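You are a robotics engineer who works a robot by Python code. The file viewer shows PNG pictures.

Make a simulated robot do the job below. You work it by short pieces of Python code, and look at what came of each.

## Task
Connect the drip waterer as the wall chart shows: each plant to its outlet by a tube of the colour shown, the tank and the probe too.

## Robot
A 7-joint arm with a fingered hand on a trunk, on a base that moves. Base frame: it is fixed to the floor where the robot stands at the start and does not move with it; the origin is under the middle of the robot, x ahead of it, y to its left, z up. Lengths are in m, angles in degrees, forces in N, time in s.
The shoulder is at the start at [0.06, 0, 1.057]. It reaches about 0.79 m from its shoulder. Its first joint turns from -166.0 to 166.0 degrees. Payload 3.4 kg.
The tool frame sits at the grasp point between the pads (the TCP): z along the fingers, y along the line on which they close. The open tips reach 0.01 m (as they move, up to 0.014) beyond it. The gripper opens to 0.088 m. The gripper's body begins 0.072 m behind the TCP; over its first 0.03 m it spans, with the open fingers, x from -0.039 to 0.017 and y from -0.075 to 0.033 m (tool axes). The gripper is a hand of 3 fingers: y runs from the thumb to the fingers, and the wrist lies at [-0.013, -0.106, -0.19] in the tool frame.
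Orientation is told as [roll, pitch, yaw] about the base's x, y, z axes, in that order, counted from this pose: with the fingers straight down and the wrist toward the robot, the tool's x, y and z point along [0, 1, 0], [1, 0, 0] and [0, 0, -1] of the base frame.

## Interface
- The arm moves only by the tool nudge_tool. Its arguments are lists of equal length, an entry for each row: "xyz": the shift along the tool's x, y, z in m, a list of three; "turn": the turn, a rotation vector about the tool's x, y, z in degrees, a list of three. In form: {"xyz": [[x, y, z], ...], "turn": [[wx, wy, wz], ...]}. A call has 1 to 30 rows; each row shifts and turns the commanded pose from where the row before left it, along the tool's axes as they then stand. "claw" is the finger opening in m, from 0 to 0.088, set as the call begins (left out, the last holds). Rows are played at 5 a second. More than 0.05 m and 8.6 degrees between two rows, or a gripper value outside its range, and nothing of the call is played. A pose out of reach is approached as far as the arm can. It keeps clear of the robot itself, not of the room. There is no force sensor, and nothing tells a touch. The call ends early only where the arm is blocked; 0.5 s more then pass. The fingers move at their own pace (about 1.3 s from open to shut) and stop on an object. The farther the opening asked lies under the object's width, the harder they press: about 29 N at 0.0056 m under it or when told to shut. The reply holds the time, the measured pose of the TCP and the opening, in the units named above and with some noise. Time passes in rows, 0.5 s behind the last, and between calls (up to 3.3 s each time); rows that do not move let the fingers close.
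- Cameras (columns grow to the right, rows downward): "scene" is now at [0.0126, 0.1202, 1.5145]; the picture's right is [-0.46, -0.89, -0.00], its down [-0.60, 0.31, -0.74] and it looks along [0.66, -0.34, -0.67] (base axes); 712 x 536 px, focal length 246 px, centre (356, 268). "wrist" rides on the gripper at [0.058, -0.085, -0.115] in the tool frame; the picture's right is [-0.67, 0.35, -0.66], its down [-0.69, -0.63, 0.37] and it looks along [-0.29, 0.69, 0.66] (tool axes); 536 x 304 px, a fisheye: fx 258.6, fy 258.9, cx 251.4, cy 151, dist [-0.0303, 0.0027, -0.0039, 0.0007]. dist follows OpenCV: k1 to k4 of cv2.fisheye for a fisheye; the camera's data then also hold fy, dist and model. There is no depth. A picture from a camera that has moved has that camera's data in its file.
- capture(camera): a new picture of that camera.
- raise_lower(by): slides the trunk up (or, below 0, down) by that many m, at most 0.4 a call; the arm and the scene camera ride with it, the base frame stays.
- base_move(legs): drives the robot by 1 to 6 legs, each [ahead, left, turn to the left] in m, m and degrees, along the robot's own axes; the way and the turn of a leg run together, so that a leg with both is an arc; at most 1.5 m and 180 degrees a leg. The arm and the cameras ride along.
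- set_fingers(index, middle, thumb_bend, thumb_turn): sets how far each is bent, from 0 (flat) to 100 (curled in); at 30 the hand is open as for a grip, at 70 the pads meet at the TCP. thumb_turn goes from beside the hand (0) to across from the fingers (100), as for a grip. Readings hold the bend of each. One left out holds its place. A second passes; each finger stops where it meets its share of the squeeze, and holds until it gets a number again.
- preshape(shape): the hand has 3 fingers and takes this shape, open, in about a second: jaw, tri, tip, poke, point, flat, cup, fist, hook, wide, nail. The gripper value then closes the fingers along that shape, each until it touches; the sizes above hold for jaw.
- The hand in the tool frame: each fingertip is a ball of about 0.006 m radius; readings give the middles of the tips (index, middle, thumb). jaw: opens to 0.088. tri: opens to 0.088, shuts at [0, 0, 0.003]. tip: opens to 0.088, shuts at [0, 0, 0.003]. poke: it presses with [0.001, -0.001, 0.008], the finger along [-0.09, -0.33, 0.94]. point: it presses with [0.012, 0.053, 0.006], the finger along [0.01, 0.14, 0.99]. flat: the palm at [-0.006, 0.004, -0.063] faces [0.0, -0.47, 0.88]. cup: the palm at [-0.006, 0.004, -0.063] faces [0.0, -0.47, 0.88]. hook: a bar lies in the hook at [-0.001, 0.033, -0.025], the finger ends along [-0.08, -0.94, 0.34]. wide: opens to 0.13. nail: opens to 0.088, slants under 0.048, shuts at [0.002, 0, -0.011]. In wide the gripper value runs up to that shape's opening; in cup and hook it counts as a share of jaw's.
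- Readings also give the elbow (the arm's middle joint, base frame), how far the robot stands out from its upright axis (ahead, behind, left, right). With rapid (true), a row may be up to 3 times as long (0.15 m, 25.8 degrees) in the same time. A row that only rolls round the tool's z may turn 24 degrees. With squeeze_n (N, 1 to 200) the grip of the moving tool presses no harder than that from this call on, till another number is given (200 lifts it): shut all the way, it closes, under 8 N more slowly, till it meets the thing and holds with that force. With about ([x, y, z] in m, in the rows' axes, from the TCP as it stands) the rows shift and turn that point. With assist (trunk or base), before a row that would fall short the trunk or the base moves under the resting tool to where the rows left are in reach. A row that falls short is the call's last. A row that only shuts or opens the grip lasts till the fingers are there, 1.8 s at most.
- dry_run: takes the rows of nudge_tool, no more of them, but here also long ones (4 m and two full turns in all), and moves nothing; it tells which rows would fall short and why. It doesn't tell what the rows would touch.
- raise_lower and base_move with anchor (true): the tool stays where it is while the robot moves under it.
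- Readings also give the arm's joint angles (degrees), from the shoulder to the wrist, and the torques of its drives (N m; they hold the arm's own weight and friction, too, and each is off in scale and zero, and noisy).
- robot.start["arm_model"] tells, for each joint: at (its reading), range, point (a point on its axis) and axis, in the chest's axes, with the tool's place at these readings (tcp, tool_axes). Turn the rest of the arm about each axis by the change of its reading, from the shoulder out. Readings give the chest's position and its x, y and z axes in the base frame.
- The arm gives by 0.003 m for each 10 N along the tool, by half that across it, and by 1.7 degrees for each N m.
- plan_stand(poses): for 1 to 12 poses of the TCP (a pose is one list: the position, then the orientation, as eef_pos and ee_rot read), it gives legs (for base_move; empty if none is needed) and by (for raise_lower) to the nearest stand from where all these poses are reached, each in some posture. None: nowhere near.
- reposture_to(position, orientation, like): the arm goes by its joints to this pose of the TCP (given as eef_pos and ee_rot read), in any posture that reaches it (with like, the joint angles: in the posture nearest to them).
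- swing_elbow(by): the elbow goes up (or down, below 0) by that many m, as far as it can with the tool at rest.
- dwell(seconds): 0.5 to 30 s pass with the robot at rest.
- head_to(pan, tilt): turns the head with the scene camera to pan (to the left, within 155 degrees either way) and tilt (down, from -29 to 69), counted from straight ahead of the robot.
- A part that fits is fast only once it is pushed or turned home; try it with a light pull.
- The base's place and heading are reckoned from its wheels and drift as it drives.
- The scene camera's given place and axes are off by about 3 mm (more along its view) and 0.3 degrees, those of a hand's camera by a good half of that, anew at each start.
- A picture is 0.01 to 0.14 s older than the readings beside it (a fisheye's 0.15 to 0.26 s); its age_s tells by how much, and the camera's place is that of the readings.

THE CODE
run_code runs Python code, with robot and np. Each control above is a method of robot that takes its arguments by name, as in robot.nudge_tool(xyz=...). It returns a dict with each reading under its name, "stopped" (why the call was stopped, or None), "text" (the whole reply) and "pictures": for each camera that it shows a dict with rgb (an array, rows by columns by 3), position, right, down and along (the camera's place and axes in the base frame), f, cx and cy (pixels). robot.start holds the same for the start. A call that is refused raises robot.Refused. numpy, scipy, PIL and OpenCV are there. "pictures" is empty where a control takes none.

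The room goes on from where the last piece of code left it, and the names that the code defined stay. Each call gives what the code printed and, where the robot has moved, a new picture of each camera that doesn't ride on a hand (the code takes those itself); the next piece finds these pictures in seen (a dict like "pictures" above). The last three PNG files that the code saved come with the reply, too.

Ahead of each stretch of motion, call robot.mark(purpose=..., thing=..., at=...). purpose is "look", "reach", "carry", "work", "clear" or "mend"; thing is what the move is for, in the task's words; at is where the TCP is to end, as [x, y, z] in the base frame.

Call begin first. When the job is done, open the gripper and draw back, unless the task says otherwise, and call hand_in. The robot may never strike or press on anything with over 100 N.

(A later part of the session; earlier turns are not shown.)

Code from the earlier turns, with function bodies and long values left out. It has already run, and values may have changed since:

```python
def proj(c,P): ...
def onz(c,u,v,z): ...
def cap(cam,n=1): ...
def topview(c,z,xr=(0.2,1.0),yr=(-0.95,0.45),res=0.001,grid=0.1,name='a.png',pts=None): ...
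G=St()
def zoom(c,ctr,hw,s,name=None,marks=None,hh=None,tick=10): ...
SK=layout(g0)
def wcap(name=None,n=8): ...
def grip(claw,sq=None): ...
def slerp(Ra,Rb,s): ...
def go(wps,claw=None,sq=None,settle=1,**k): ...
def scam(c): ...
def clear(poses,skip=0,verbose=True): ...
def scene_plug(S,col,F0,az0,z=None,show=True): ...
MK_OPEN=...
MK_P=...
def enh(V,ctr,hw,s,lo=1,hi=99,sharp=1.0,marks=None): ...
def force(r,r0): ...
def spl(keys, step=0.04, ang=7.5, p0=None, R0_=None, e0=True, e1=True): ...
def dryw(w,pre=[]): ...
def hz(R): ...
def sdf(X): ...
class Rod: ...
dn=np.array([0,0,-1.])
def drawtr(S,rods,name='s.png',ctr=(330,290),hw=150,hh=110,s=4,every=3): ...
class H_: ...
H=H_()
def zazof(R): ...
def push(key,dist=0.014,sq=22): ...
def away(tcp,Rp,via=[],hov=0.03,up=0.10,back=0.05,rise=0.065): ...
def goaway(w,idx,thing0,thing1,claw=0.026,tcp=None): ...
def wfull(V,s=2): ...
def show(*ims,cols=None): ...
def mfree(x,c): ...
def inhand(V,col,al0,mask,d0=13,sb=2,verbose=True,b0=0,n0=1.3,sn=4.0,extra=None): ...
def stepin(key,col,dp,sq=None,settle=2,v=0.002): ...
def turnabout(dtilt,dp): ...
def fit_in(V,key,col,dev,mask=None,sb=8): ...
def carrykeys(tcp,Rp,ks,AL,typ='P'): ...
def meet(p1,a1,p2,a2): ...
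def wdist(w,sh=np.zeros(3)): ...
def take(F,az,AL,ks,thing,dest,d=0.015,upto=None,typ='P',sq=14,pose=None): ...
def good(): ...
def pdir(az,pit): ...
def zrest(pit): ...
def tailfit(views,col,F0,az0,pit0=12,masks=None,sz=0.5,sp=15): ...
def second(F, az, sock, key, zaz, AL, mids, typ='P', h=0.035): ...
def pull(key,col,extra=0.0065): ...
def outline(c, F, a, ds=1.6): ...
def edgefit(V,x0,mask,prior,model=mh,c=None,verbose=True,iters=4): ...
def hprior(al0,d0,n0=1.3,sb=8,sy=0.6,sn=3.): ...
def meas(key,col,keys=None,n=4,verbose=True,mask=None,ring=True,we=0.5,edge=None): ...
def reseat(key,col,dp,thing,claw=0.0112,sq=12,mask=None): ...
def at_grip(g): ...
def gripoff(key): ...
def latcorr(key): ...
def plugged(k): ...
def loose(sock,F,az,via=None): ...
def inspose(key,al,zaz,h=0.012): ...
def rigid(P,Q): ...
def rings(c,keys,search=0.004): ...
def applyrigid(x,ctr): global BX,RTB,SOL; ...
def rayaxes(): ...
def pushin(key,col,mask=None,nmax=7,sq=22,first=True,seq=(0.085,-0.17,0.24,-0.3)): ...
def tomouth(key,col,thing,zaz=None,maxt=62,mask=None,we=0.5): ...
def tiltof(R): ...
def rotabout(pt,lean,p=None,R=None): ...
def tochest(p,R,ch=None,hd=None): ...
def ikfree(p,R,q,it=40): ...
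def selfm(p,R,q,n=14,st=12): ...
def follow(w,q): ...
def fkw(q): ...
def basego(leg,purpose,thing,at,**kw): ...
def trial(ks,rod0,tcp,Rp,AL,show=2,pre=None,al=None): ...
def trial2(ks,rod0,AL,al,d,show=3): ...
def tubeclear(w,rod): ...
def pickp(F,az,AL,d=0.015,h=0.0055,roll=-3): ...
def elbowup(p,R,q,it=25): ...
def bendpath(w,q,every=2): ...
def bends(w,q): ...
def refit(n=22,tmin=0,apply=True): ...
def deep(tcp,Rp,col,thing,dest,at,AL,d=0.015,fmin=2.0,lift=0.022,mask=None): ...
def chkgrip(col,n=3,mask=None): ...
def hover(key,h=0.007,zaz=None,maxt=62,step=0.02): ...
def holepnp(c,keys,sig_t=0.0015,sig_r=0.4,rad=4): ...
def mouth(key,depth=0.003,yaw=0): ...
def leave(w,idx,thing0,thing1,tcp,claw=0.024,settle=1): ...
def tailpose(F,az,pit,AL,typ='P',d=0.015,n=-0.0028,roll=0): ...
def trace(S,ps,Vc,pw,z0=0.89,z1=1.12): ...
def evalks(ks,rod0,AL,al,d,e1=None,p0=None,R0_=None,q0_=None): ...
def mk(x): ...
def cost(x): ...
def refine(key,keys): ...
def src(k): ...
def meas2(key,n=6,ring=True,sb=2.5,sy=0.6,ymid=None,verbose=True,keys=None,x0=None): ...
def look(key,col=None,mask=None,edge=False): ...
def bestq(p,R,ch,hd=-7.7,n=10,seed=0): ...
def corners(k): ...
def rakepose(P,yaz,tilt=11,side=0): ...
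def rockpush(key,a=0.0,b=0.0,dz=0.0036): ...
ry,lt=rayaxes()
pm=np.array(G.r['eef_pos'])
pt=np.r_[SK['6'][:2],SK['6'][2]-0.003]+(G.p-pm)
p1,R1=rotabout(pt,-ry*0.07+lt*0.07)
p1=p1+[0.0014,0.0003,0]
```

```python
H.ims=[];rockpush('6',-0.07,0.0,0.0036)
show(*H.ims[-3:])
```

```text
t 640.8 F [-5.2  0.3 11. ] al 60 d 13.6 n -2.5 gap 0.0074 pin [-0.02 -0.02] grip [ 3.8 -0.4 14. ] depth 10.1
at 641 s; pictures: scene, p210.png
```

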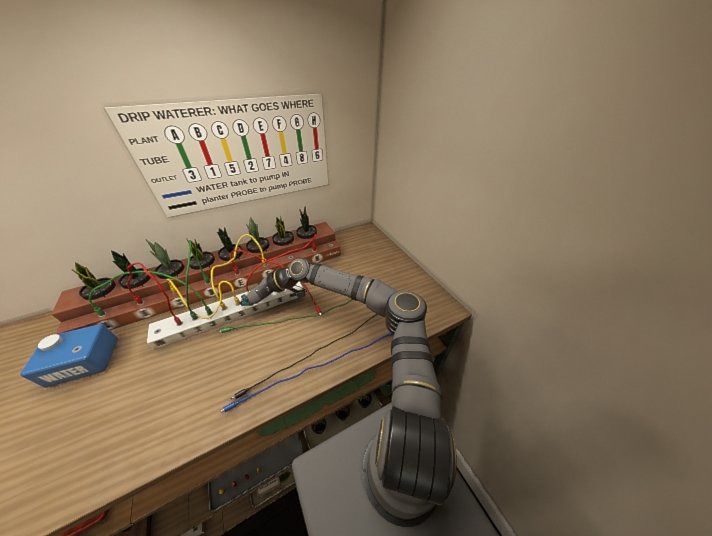

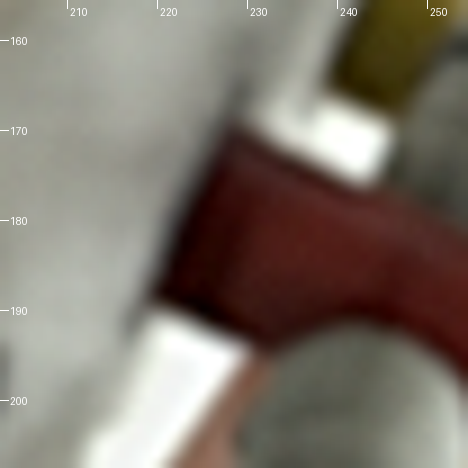

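```python
H.ims=[]
go([(G.p-[0.001,0,0.0015],None,0.002)],settle=0,quiet=True);look('6')
pull('6','red',extra=0.006)
print(G.r['finger_gap'],(np.array(G.r['eef_pos'])-G.p)*1e3)
S=scam(cap('scene',8))
show(*H.ims[-3:]);show(zoom(S,(290,285),80,7,hh=65))
```

```text
t 641.3 F [-4.2  0.2 14.5] al 60 d 13.8 n -2.4 gap 0.0073 pin [-0.03 -0.02] grip [ 3.7 -0.4 13.9] depth 10.1
pull F [  1.    0.8 -10.7]
0.0068 [-1.7732  0.73   -2.5035]
at 643 s; pictures: scene, p211.png, p212.png
```

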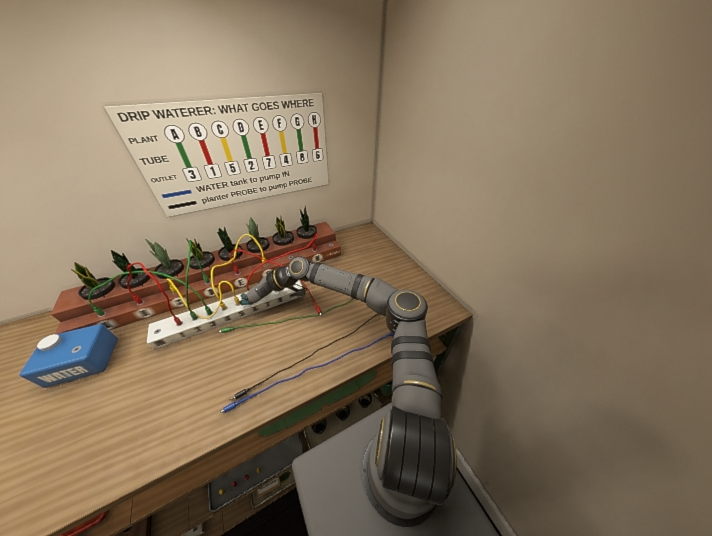

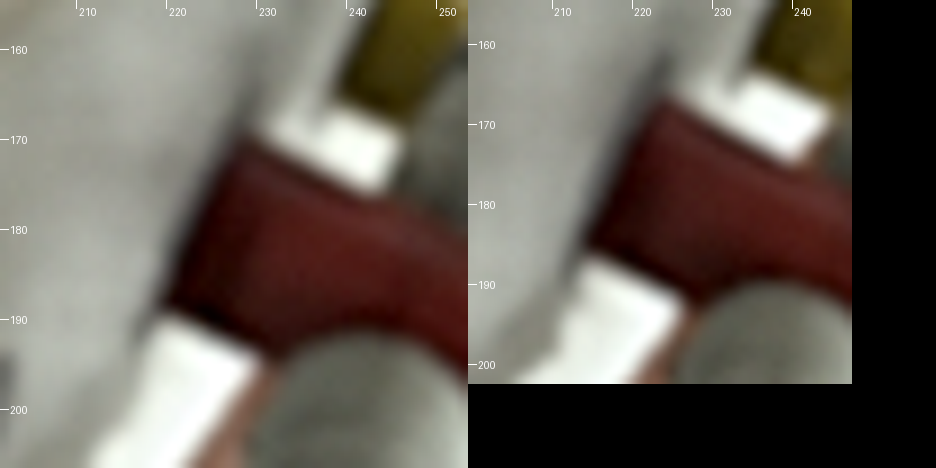

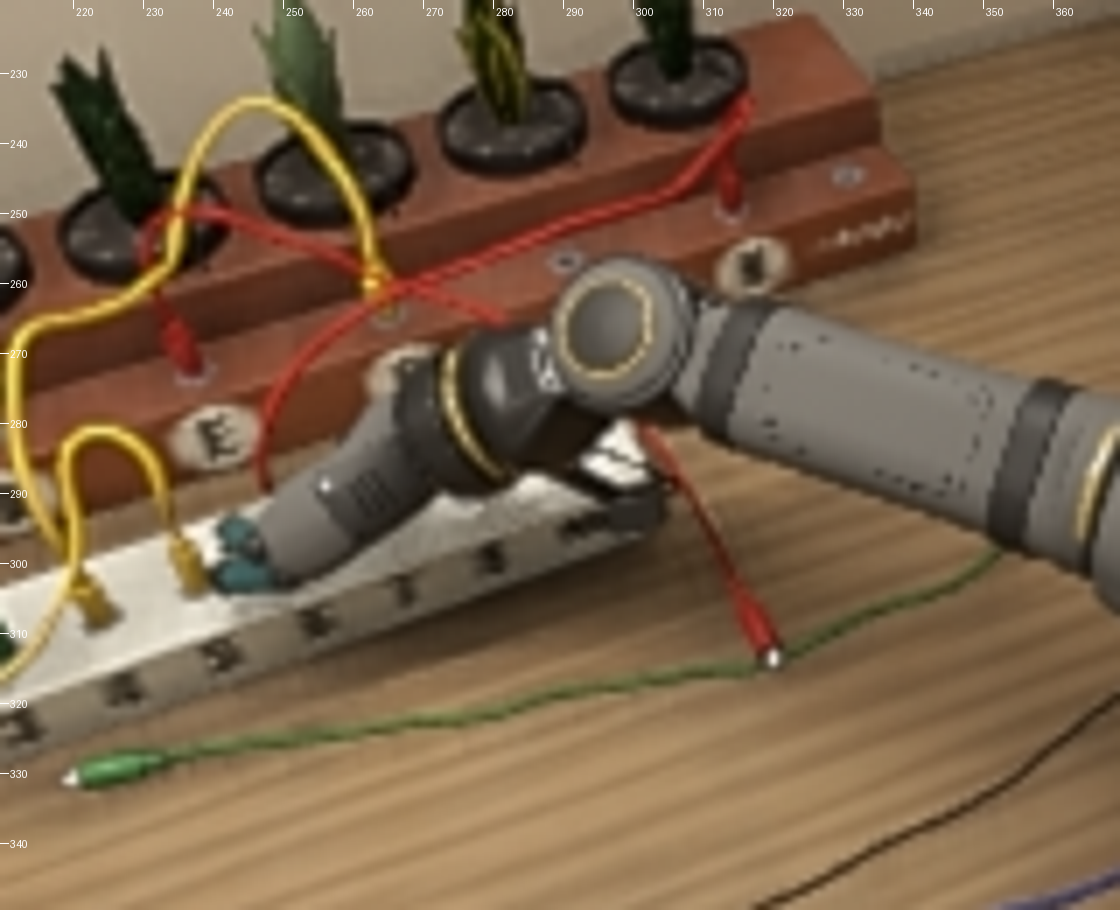

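```python
plugged('6')
F,az,pit,ims=tailfit([S],'red',(0.497,-0.488),172,pit0=25,sp=8);print(F,az,pit)
AL=62
tcp,Rp=tailpose(F,az,pit,AL,d=0.0155,n=-0.0015)
b=hz(G.R)
w,idx=spl([(G.p-b*0.02+[0,0,.014],None,2),(G.p-b*0.06+[0,0,.045],slerp(G.R,Rp,0.12)),(np.array([0.535,-0.43,0.985]),slerp(G.R,Rp,0.7)),(tcp+[0,0,0.045],Rp,1.2)])
print(len(w),idx,wdist(w).round(2));clear(w);Qw=follow(w,G.r['joint angles']);print(Qw.round(0)[::2]);dryw(w+[(tcp,Rp)])
leave(w,idx,'red plug in outlet 6',"plant E's red tube, free plug",tcp,claw=0.024)
V=wcap();S=scam(cap('scene',6))
F,az,pit,ims=tailfit([V],'red',F,az,pit0=pit,masks=[MK_OPEN],sp=10);print(F,az,pit)
show(wfull(H.Vrel,1),wfull(V,1),ims[0],cols=3);show(zoom(S,(290,285),80,7,hh=65))
```

```text
fit [ 501.12 -488.86  887.53  179.13   25.27] rms 0.78
[ 0.5011 -0.4889  0.8875] 179.13275413235058 25.267783583996874
12 [2, 4, 9, 12] [0.48 0.47 0.45 0.44 0.44 0.45 0.46 0.47 0.48 0.49 0.5  0.51]
clearance mm (row, ball): {'pump': (15, 0, 3), 'plug5': (8, 0, 2), 'plug6': (-4, 0, 0)}
[[  42.   90.   88.   80.  -39.   38. -127.]
 [  51.   79.   89.   92.  -36.   39. -114.]
 [  55.   72.   88.   93.  -32.   47. -103.]
 [  55.   67.   86.   87.  -28.   59.  -94.]
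 [  52.   65.   82.   79.  -26.   71.  -88.]
 [  49.   68.   75.   72.  -26.   78.  -86.]]
13 rows (every 1): every row is in reach

t 647.3 cmd [ 0.5167 -0.4881  0.9267] dev mm [-1.9  0.5  0.2] deg [-0.  -0.1 -0. ] gap 0.024 q [ 48  69  73  69 -27  80 -85] elb [ 0.23 -0.61  1.14] tq [-0.57, -10.72, 5.73, -2.86, 0.49, 0.03, 0.08] chest z 1.0584
fit [ 501.12 -488.86  887.53  179.13   25.27] rms 1.97
[ 0.5011 -0.4889  0.8875] 179.13275413235058 25.267783583996874
at 647 s; pictures: scene, p213.png, p214.png
```

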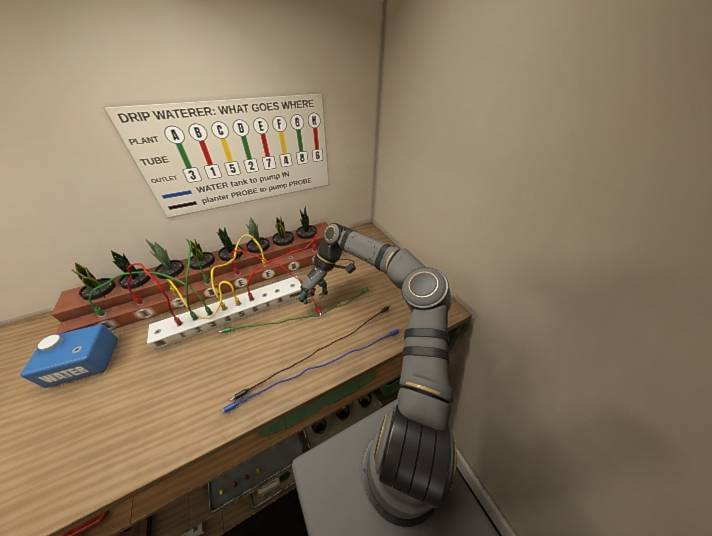

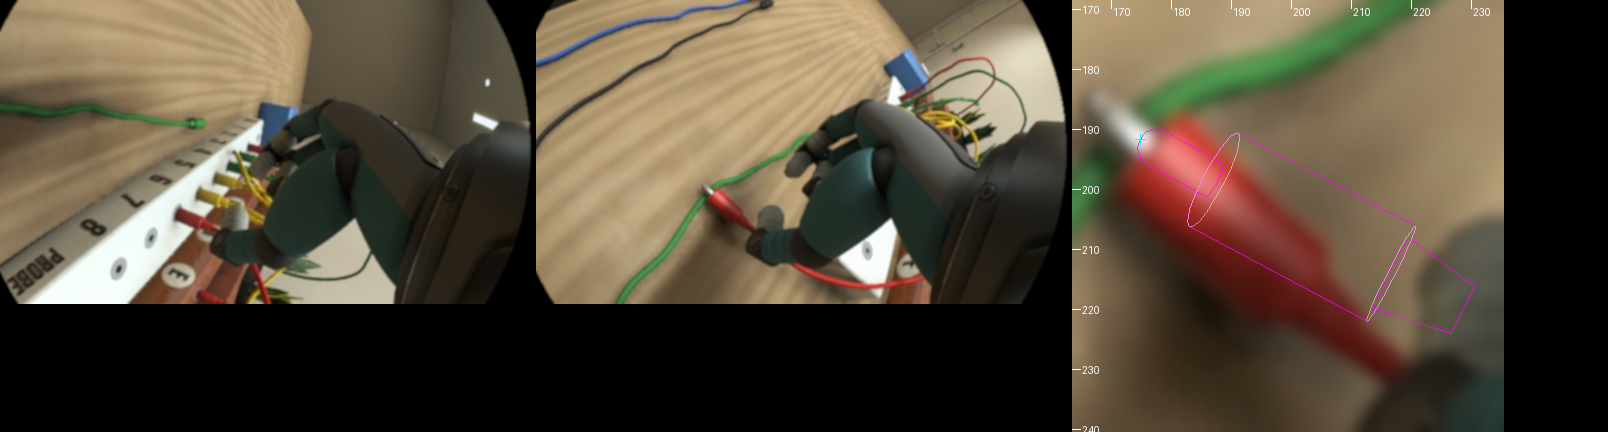

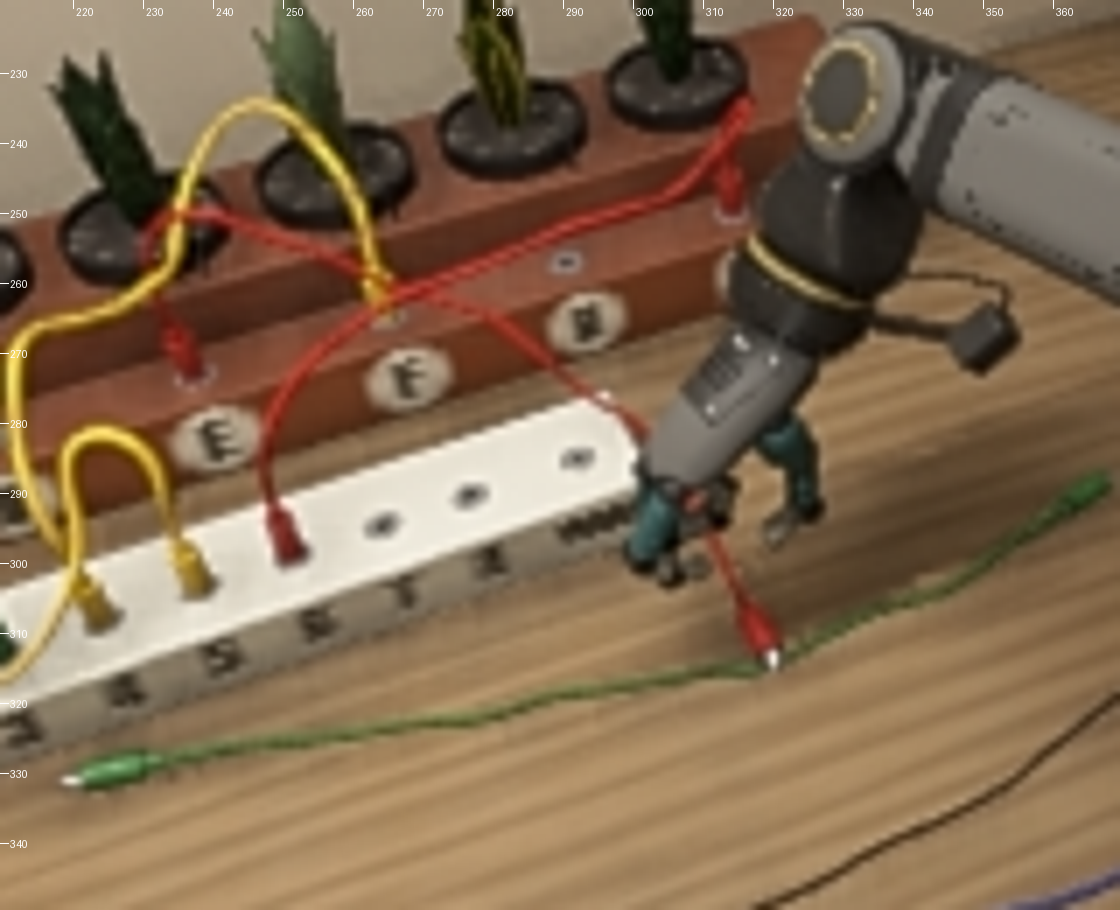

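```python
F0=onz(V,176.5,193,0.890);print(F0,onz(V,201,216,0.889),onz(S,318.8,311.5,0.890),onz(S,316.5,305,0.889))
F,az,pit,ims=tailfit([V],'red',F0,172,pit0=0,masks=[MK_OPEN],sp=10,sz=3);print(F,az,pit)
F2,az2,pit2,ims2=tailfit([V,S],'red',F,az,pit0=pit,masks=[MK_OPEN,None],sp=10,sz=3);print(F2,az2,pit2)
show(ims[0],*ims2,enh(V,(185,200),30,7),cols=4)
```

```text
[ 0.4924 -0.4921  0.89  ] [ 0.5156 -0.4935  0.889 ] [ 0.4967 -0.4878  0.89  ] [ 0.5252 -0.4947  0.889 ]
fit [ 494.21 -492.77  889.81  183.76  -14.87] rms 0.91
[ 0.4942 -0.4928  0.8898] 183.76471727491236 -14.871871053500763
fit [ 494.33 -492.68  889.66  184.18  -15.69] rms 0.88
[ 0.4943 -0.4927  0.8897] 184.17758948702095 -15.693502272167027
at 647 s; pictures: p215.png
```

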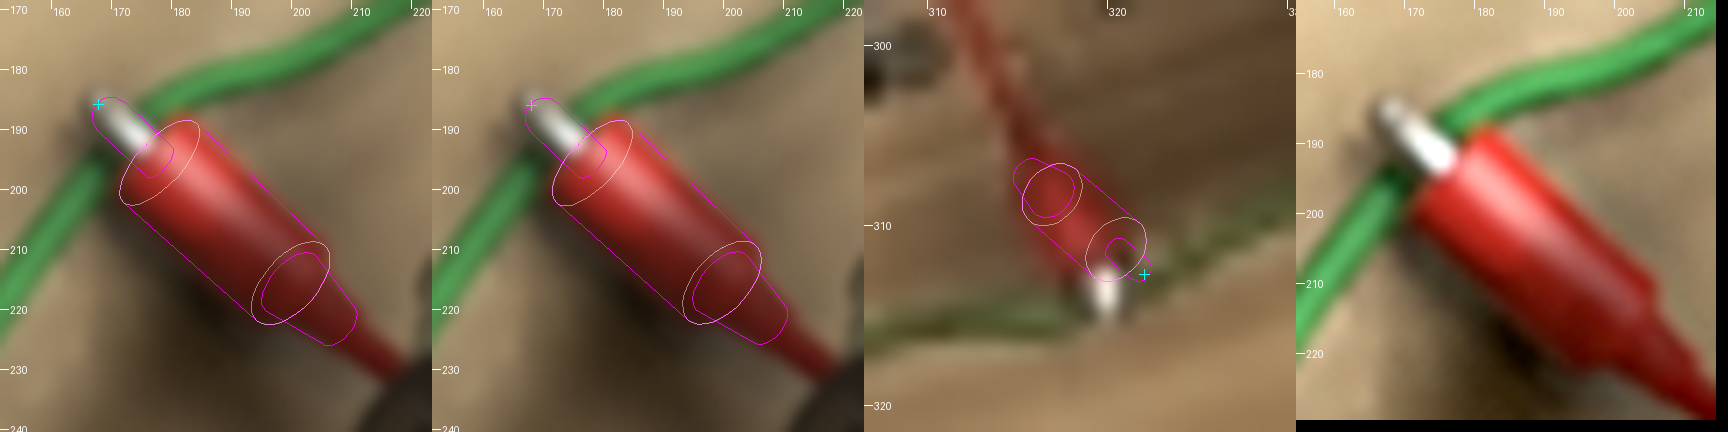

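```python
F,az,pit,ims=tailfit([V],'red',F0,172,pit0=7,masks=[MK_OPEN],sp=0.5,sz=3);print(F,az,pit)
for AL_,az_ in ((65,172),(68,172),(68,168)):
    tcp,Rp=pickp(F,az_,AL_,d=0.0158,h=0.0033,roll=-3)
    w,_=spl([(tcp+[0,0,0.012],Rp)]);print(AL_,az_,wdist([(tcp,Rp)]),follow(w+[(tcp,Rp)],G.r['joint angles'])[-1].round(0));dryw(w+[(tcp,Rp)])
show(ims[0])
```

```text
fit [ 492.84 -491.76  888.06  171.91    6.98] rms 1.03
[ 0.4928 -0.4918  0.8881] 171.91469460985326 6.98030981797598
65 172 [0.5522] [ 33.  79.  63.  46. -26.  96. -74.]
6 rows (every 1): every row is in reach

68 172 [0.544] [ 36.  78.  64.  52. -26.  92. -75.]
5 rows (every 1): every row is in reach

68 168 [0.5384] [ 38.  77.  64.  55. -26.  88. -72.]
6 rows (every 1): every row is in reach
at 647 s; pictures: scene, p216.png
```

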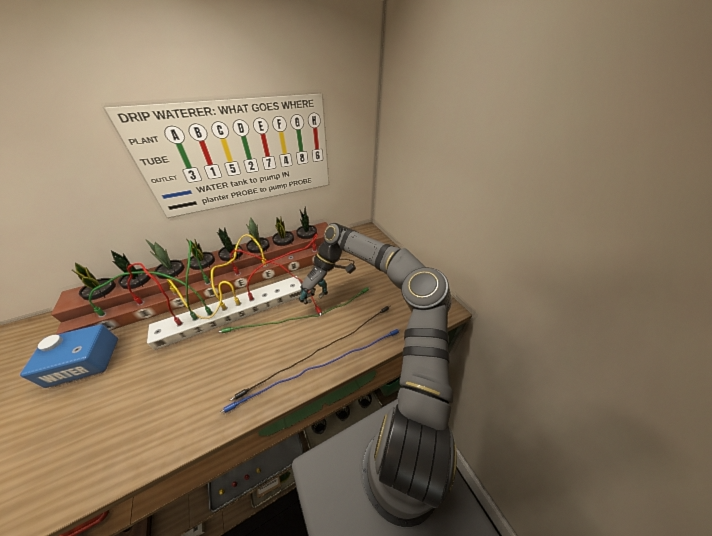

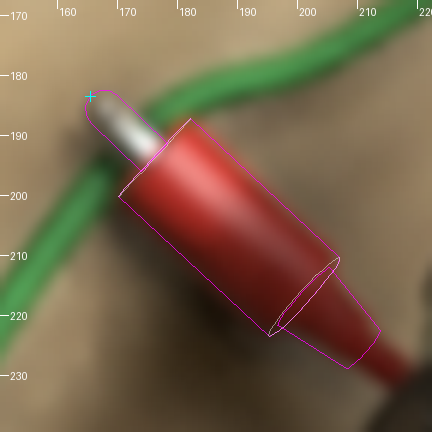

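```python
AL=66;az=173.5;F=np.array([0.4928,-0.492,0.888])
tcp,Rp=pickp(F,az,AL,d=0.0158,h=0.003,roll=-3)
robot.mark(purpose='reach',thing="plant E's red tube, free plug",at=tcp.tolist())
w,_=spl([(tcp+[0,0,0.018],Rp)],e1=False);clear(w)
r0=G.r
r=go(w+[(tcp+[0,0,0.008],Rp,0.012),(tcp,Rp,0.0045)],settle=0,ang=8.5);print(force(r,r0)[0].round(1))
Vo=wcap(None,4)
F1,az1,pit1,ims=tailfit([Vo],'red',F,az,pit0=3,masks=[MK_OPEN],sp=5,sz=1);print(F1,az1,pit1, Vo['tR'].T@(F1-pdir(az1,pit1)*0.0155-Vo['tp'])*1e3)
show(ims[0],enh(Vo,(238,190),36,6))
```

```text
clearance mm (row, ball): {'table': (12, 3, 3)}
t 649.1 cmd [ 0.5054 -0.493   0.8743] dev mm [-0.2 -0.7  2.6] deg [-0.1  0.2  0.1] gap 0.0241 q [ 32  79  63  46 -26  96 -76] elb [ 0.27 -0.57  1.1 ] tq [-0.34, -11.22, 3.39, -2.71, -0.11, -0.14, -0.03] chest z 1.0585
[0.2 2.1 3. ]
fit [ 495.72 -490.86  888.14  172.4     7.95] rms 1.17
[ 0.4957 -0.4909  0.8881] 172.39888012186108 7.946835021146048 [  1.452   -0.1134 -16.8186]
at 649 s; pictures: scene, p217.png
```

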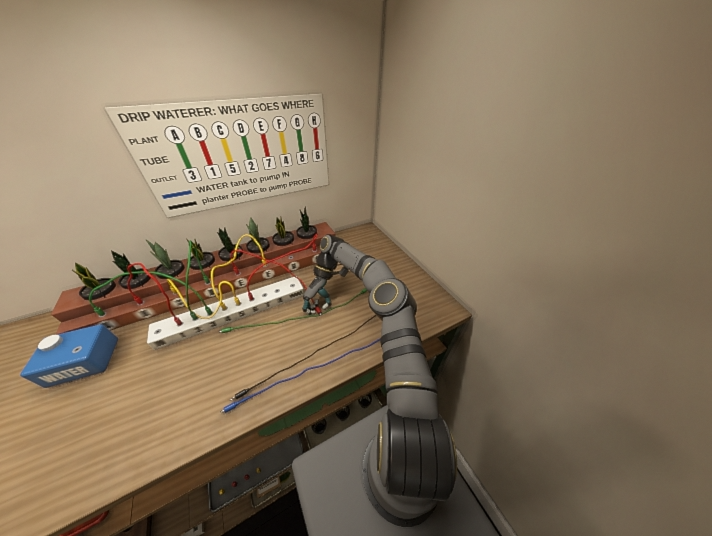

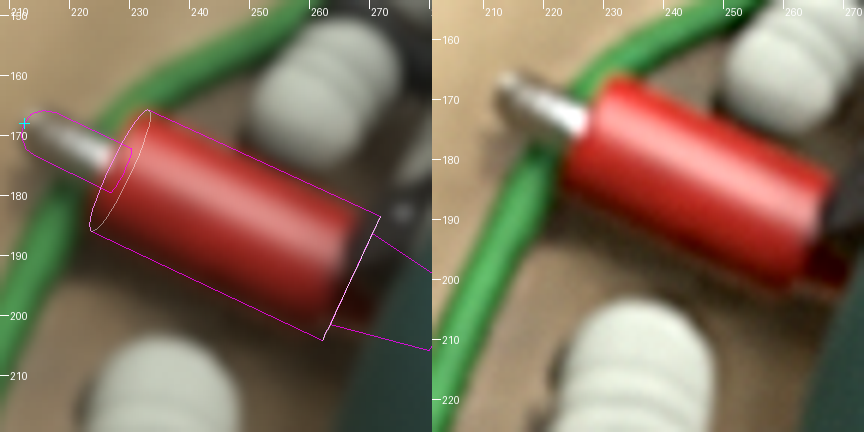

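```python
def pinch(col,thing,dest,at,AL,d,lift=0.015):
    grip(0.0,8);robot.mark(purpose='carry',thing=thing+' to '+dest,at=list(at))
    go([(G.p,None),(G.p+[0,0,lift],None,0.0075)],settle=0)
    H.Vlift=wcap(None,3);H.Ft,H.at,x=inhand(H.Vlift,col,AL,MK_P,d0=d*1e3,b0=0,sb=2,verbose=True,n0=-1.5);H.al,H.d,H.n0,H.ims=x[3],x[5],H.n,[];H.x=np.r_[x,0.15]
    print(G.r['finger_gap'],G.r['fingertips']);return enh(H.Vlift,(238,190),36,6)
im=pinch('red',"plant E's red tube, free plug",'outlet 7',SK['7']+[0,0,0.02],60,0.0125)
S=scam(cap('scene',6))
rodE=loose('E',F,az,via=[np.array([0.56,-0.497,0.90]),np.array([0.63,-0.487,0.94]),np.array([0.70,-0.44,0.985]),np.array([0.755,-0.36,1.02])])
show(im,zoom(S,(290,285),80,6,hh=65,marks=[(proj(S,rodE.X),(255,0,255))]))
```

```text
t 650.6 gap 0.0104 tips [[0.0031, 0.0079, -0.0119], [-0.0071, -0.0026, -0.0431], [0.0021, -0.013, -0.0127]] bend [75.0, 96.0, 50.0, 100.0] dev [-1.9 -0.5  1.1] tq [0.09, -12.41, 3.89, -2.57, 0.21, 0.16, 0.04]
t 651.9 cmd [ 0.5054 -0.493   0.8893] dev mm [-2.6 -0.5 -0.1] deg [-0.2  0.2 -0. ] gap 0.0087 q [ 33  77  63  47 -25  97 -75] elb [ 0.27 -0.57  1.1 ] tq [0.06, -13.17, 4.81, -2.77, 0.68, 0.14, 0.04] chest z 1.0584
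fit [  2.96  -2.09 -12.38  60.94  -1.26  12.03] rms 1.12
n -1.6 pin tip [22.2 -2.6 -1.7]
0.0087 [[0.0028, 0.0089, -0.0096], [-0.0074, -0.0026, -0.047], [0.0021, -0.013, -0.0127]]
at 652 s; pictures: scene, p218.png
```

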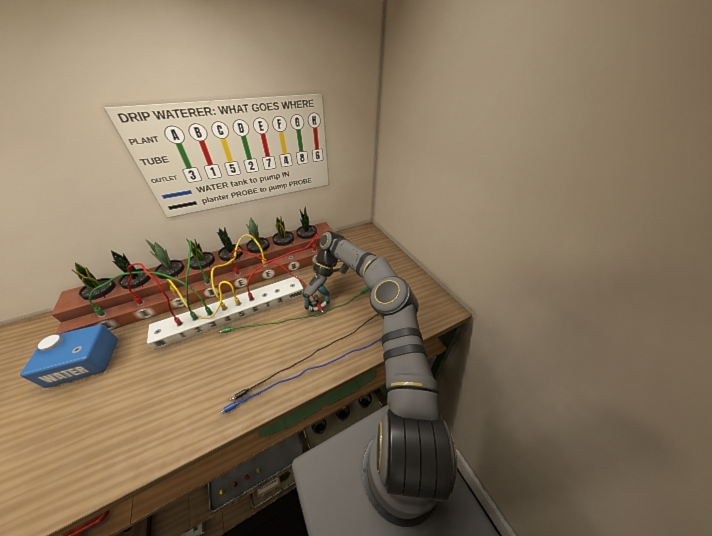

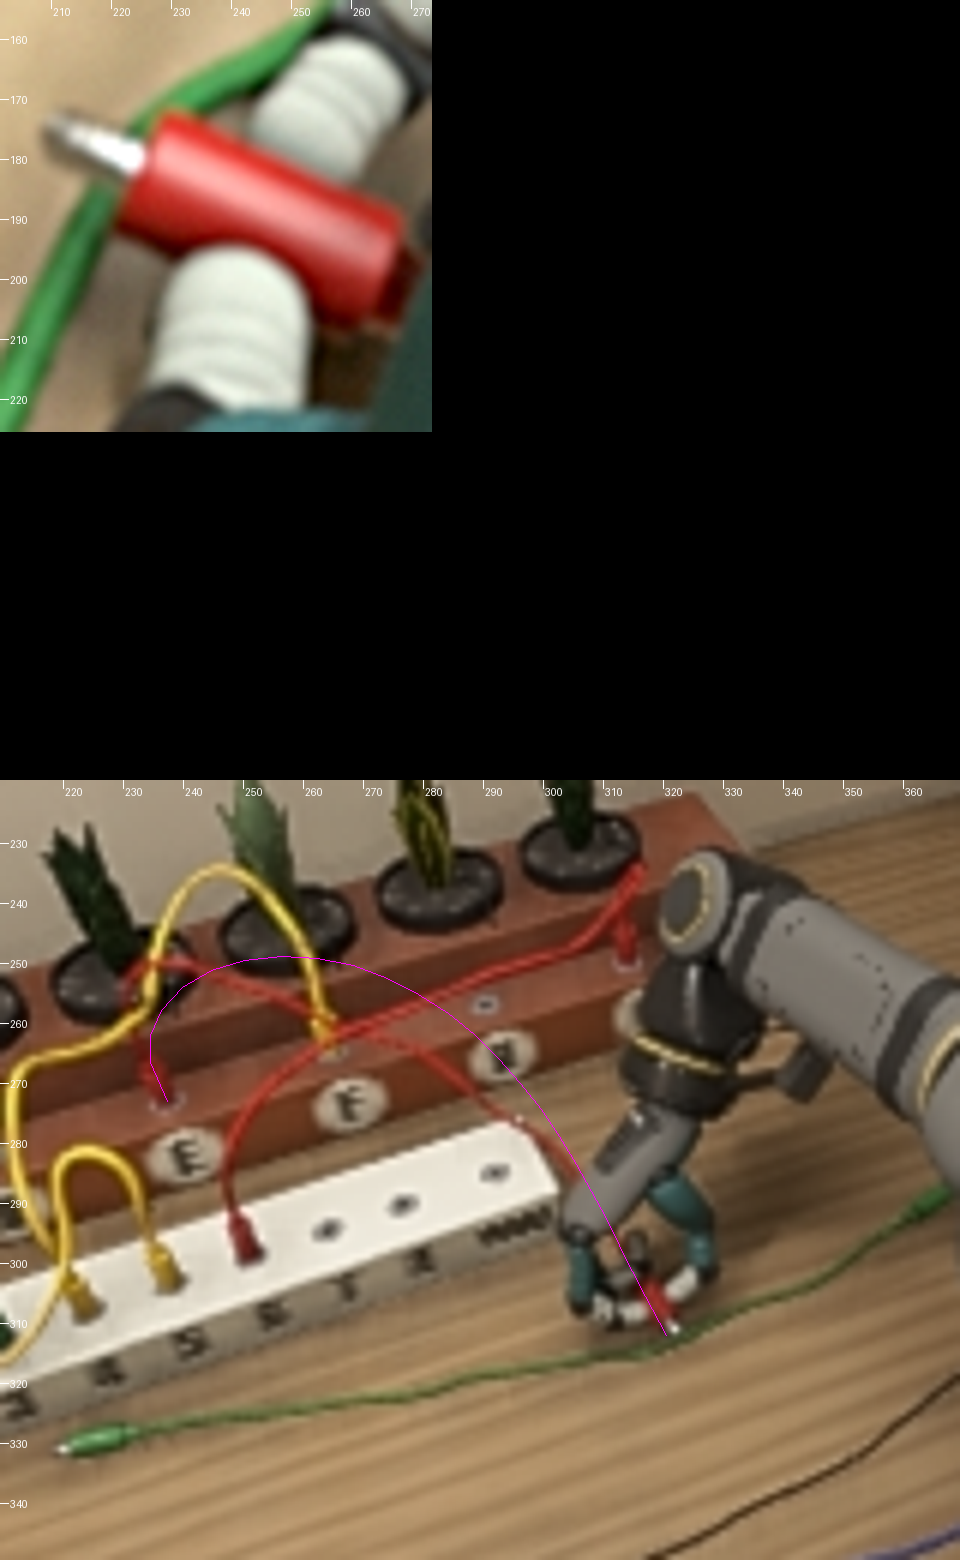

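```python
ks7=[((0.465,-0.46,0.93),178,10,0),((0.435,-0.385,0.965),186,26,0),((0.53,-0.365,0.995),190,56,0),((0.612,-0.372,0.985),197,82,0),(SK['7']+[0,0,0.034],200,90,0)]
w2,M,wd,Q,rod2=evalks(ks7,rodE,61,61,0.012,e1=(SK['E'],dn))
print(M.round(0).T,wd.round(2));print(Q.round(0)[::3]);clear(w2);dryw(w2)
```

```text
[[-1. -1. -2. -2. -1. -0. -0.  0.  0.  0.  0.  0.  0.  0.]
 [-2. -1. -1. -2. -1. -1. -1. -1. -1. -1. -1. -0. -1. -2.]
 [ 1.  3.  4.  3.  1.  0.  0. -0. -0. -0. -0. -0. -0. -0.]] [0.54 0.51 0.47 0.44 0.43 0.43 0.43 0.44 0.45 0.45 0.46 0.46 0.47 0.48]
[[  38.   74.   65.   56.  -24.   93.  -75.]
 [  52.   60.   79.   93.  -22.   73.  -75.]
 [  54.   59.   86.   96.  -26.   59.  -83.]
 [  52.   67.   88.   91.  -33.   48.  -99.]
 [  49.   85.   91.   84.  -37.   42. -124.]]
clearance mm (row, ball): {'plug6': (12, 13, 2)}
14 rows (every 1): every row is in reach
at 652 s; pictures: scene
```

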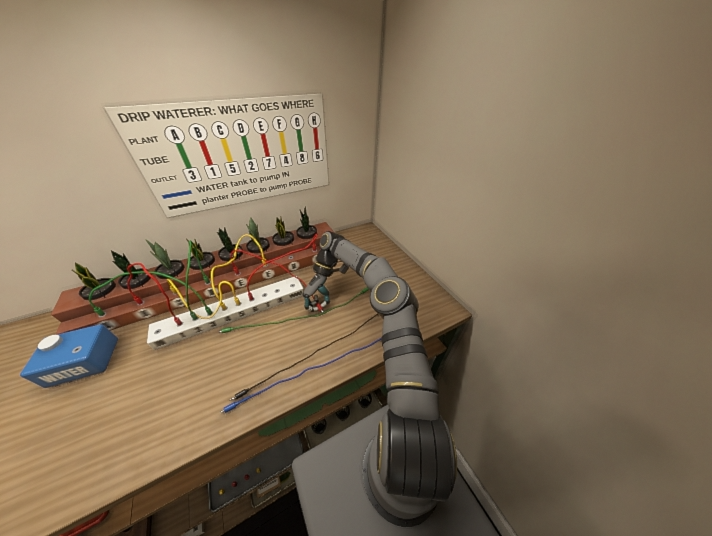

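```python
r=go(w2,claw=0.0,sq=22,ang=8.5)
im=chkgrip('red');print(G.r['fingertips'])
H.devp=None;H.ims=[];H.x=np.array([2.6,-2.2,-11.8,H.al-3,0,H.d,0.15])
meas2('7',n=8,sb=1.5)
S=scam(cap('scene',4))
show(H.ims[-1],im,zoom(S,(270,275),60,5,hh=50),cols=3);show(wfull(H.V))
```

```text
t 655.6 cmd [ 0.6426 -0.3623  0.964 ] dev mm [-0.8 -0.9 -0.8] deg [ 0. -0.  0.] gap 0.0075 q [  48   90   92   81  -38   42 -130] elb [ 0.23 -0.62  1.06] tq [-0.5, -10.89, 7.45, -0.32, 0.62, -0.36, 0.04] chest z 1.0559
al 69.2 be 0.4 d 12.6 n -0.5 gap 0.0075
[[0.003, 0.0078, -0.0114], [-0.0064, -0.0011, -0.0501], [0.0032, -0.0124, -0.0113]]
pnp ['7', '8', 'PP'] dev mm/deg [-0.43  0.22  0.14  0.03  0.03 -0.26] rms px 0.29
al 67.7 be 0.5 d 13.0 n -0.3 y -1.6 dev [-0.8 -0.2  0.1] tip-socket [-5.1 -1.  23.4] pin [-0.11 -0.03 -0.99]
at 656 s; pictures: scene, p219.png, p220.png
```

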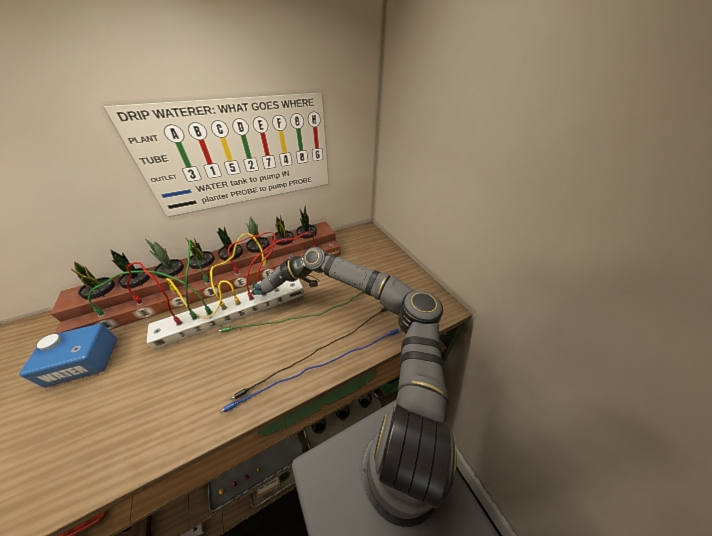

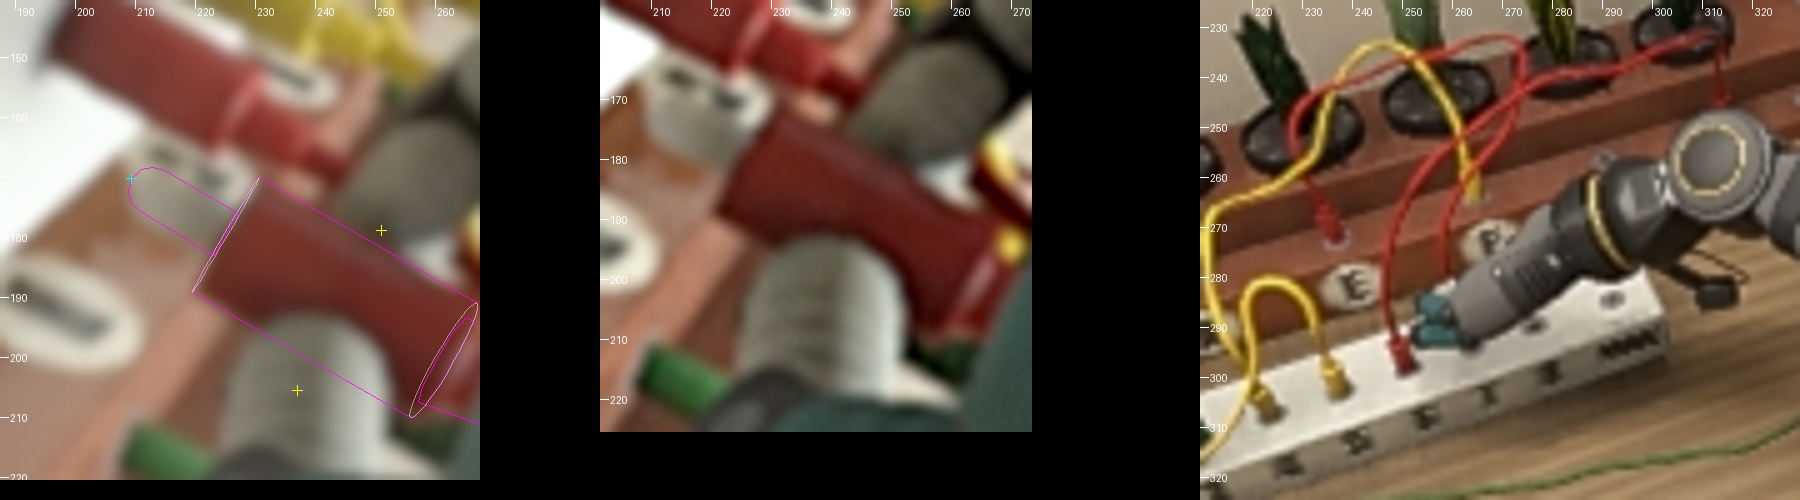

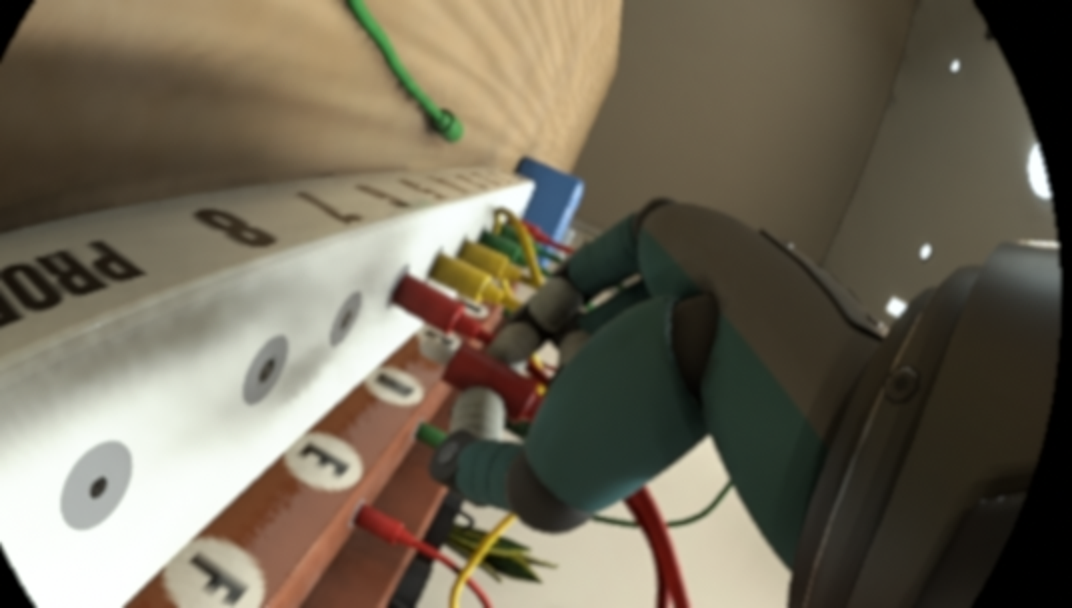

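```python
hover('7',h=0.006,maxt=64)
meas2('7',n=8,sb=1.2);print(G.r['finger_gap'])
show(H.ims[-1],enh(H.V,(215,174),32,8))
```

```text
clearance mm (row, ball): {'plug6': (3, 0, 2)}
t 656.7 cmd [ 0.6466 -0.3614  0.9473] dev mm [-1.8  0.3  0.1] deg [-0.   0.1 -0.2] gap 0.0075 q [  48   94   92   82  -40   40 -134] elb [ 0.23 -0.62  1.04] tq [0.43, -10.13, 7.65, 0.64, 0.43, -0.34, -0.01] chest z 1.0559
pnp ['8'] dev mm/deg [-0.77  1.28  0.95 -0.02  0.06 -0.09] rms px 0.01
al 62.8 be 2.8 d 12.7 n -0.3 y -1.3 dev [-1.6  1.1  1.1] tip-socket [0.6 3.1 7.3] pin [ 0.    0.04 -1.  ]
0.0075
at 657 s; pictures: scene, p221.png
```

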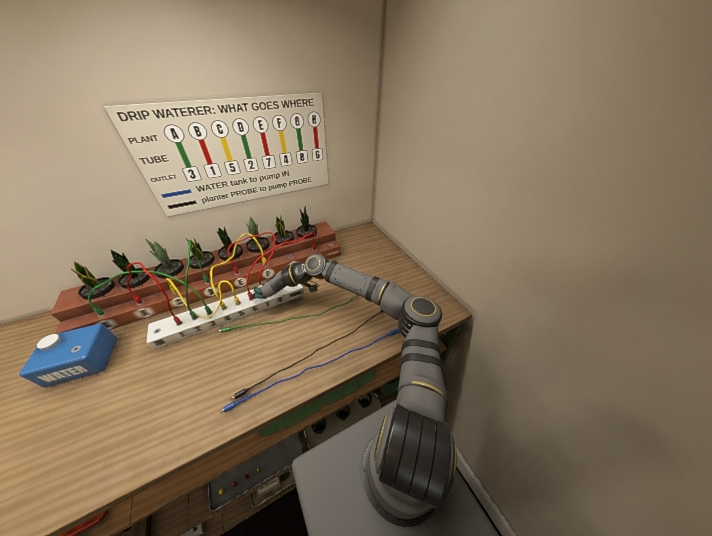

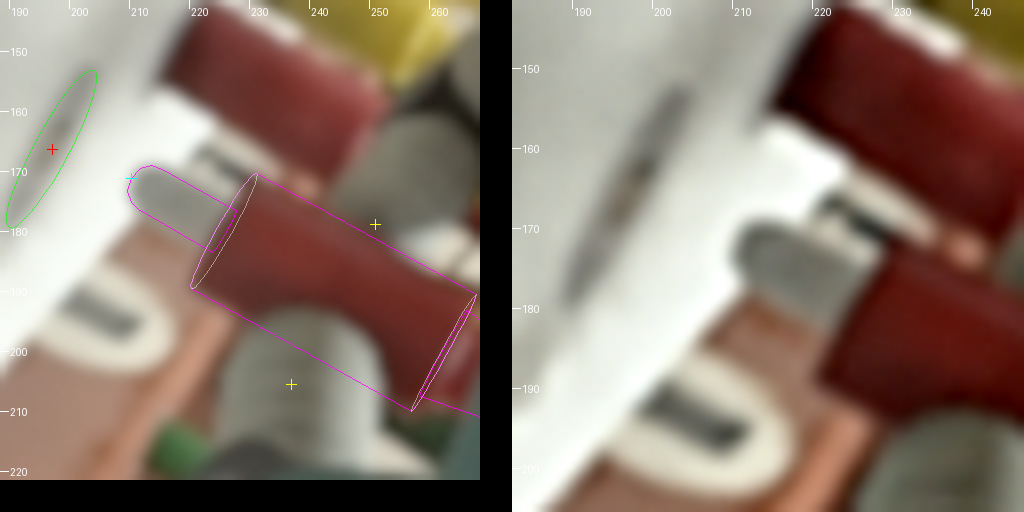

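```python
robot.mark(purpose='work',thing="red plug into outlet 7",at=(G.p-[0,0,0.017]).tolist())
H.e[0]=-0.0007;H.e[1]=0.001
H.ims=[]
mouth('7',0.0045)
look('7')
show(*H.ims)
```

```text
t 658.5 cmd [ 0.6473 -0.3624  0.9355] dev mm [-2.5  0.6  1.6] deg [-0.   0.1 -0.3] gap 0.0075 q [  48   95   91   81  -40   39 -136] elb [ 0.23 -0.62  1.03] tq [0.76, -9.31, 5.83, -0.55, 0.02, -0.11, 0.02] chest z 1.0559
F [-0.9  1.   3.7]
t 658.5 F [-0.9  1.   3.7] al 67 d 12.1 n -0.3 gap 0.0075 pin [-0.04 -0.04] grip [ 2.1  0.4 18.6] depth 3.4
at 659 s; pictures: scene, p222.png
```

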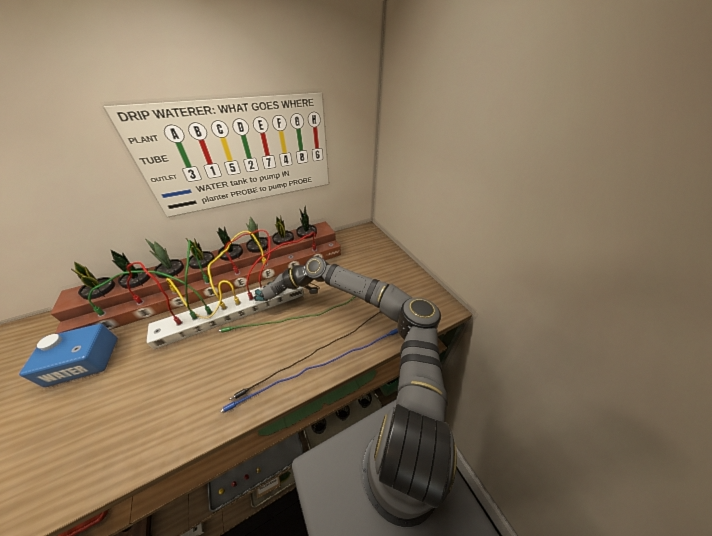

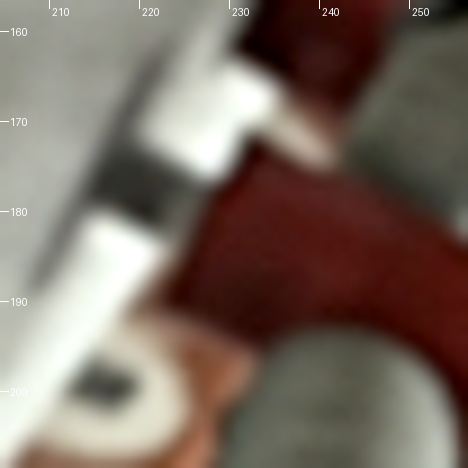

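```python
H.ims=[];rockpush('7',-0.04,0.0,0.0075)
show(*H.ims[-3:])
```

```text
t 660.6 F [-3.4  2.6 10.8] al 57 d 9.6 n -1.2 gap 0.0075 pin [ 0.1 -0. ] grip [ 1.3  0.3 14. ] depth 5.3
at 661 s; pictures: scene, p223.png
```

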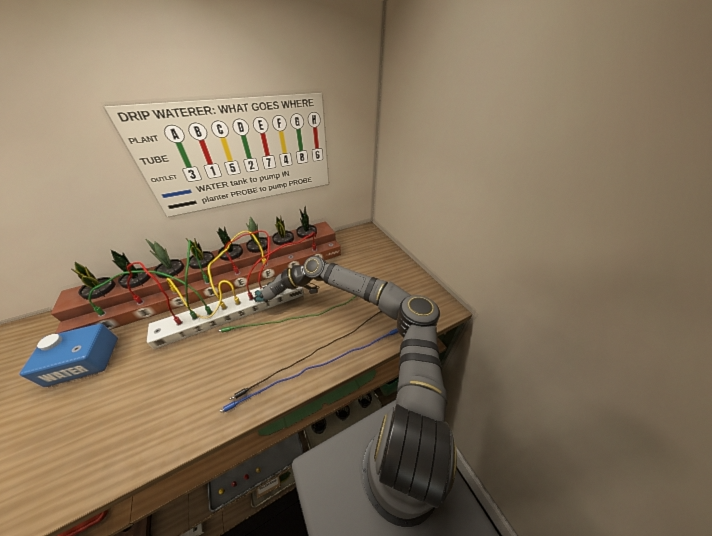

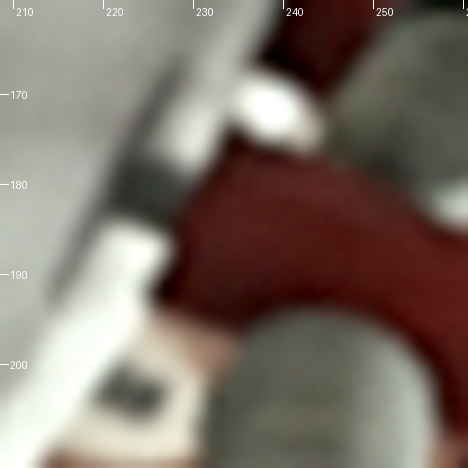

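```python
H.ims=[];rockpush('7',-0.05,0.06,0.0036)
show(*H.ims[-3:])
```

```text
t 662.0 F [-3.3  0.4 12.5] al 55 d 9.1 n -2.0 gap 0.0075 pin [0.05 0.01] grip [ 2.8  1.2 10.9] depth 7.6
at 662 s; pictures: scene, p224.png
```

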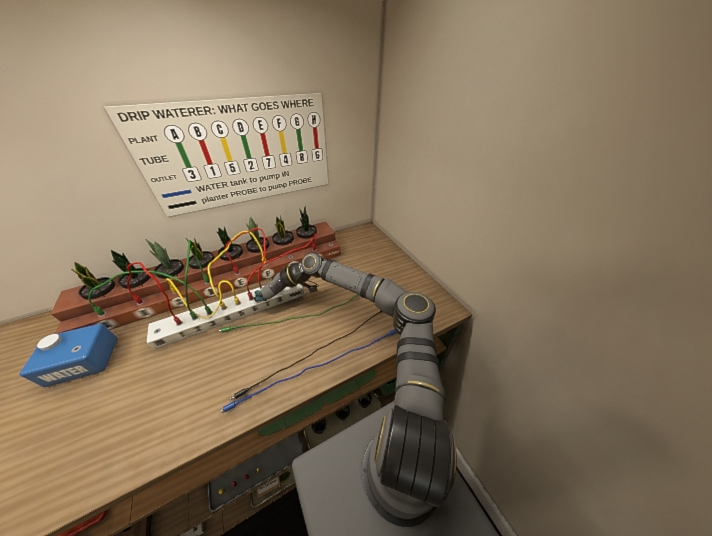

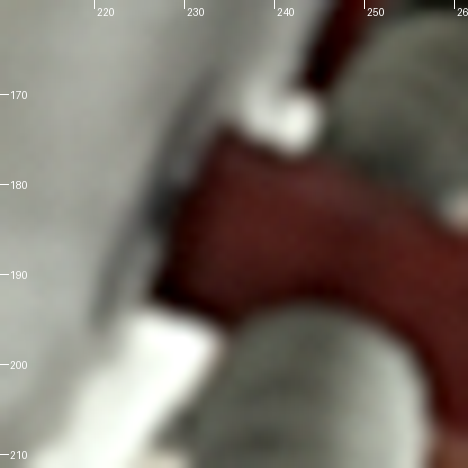

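```python
H.ims=[];rockpush('7',0.05,0.0,0.0028)
show(*H.ims[-3:])
```

```text
t 663.3 F [-3.8  0.5 16. ] al 57 d 9.5 n -2.0 gap 0.0075 pin [0.05 0.03] grip [ 2.6 -0.3  9.6] depth 9.3
at 663 s; pictures: scene, p225.png
```

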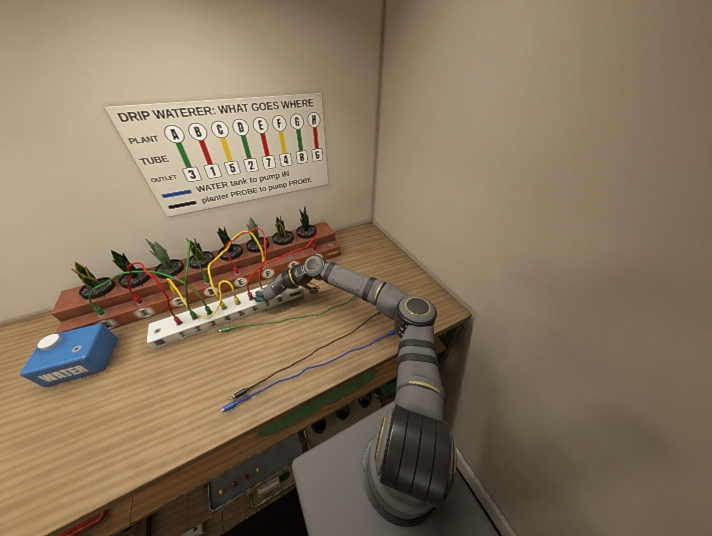

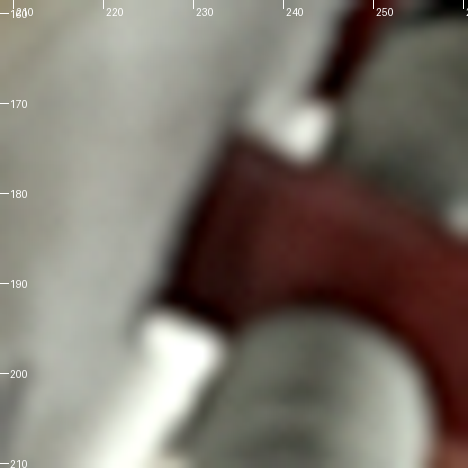

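```python
H.ims=[]
pull('7','red',extra=0.0048)
print(G.r['finger_gap'],(np.array(G.r['eef_pos'])-G.p)*1e3)
S=scam(cap('scene',10))
F,az=scene_plug(S,'green',(0.60,-0.215),70);print(F,az)
show(*H.ims[-3:]);topview(S,0.885,xr=(0.25,0.80),yr=(-0.75,-0.1),res=0.0006,name='a.png')
```

```text
pull F [ 0.4  1.7 -6.4]
0.0068 [-2.2244 -1.2103 -3.0644]
fit [ 600.49 -219.42   69.48] rms 0.61
[ 0.6005 -0.2194  0.888 ] 69.48378088228242
at 664 s; pictures: scene, p226.png, a.png
```

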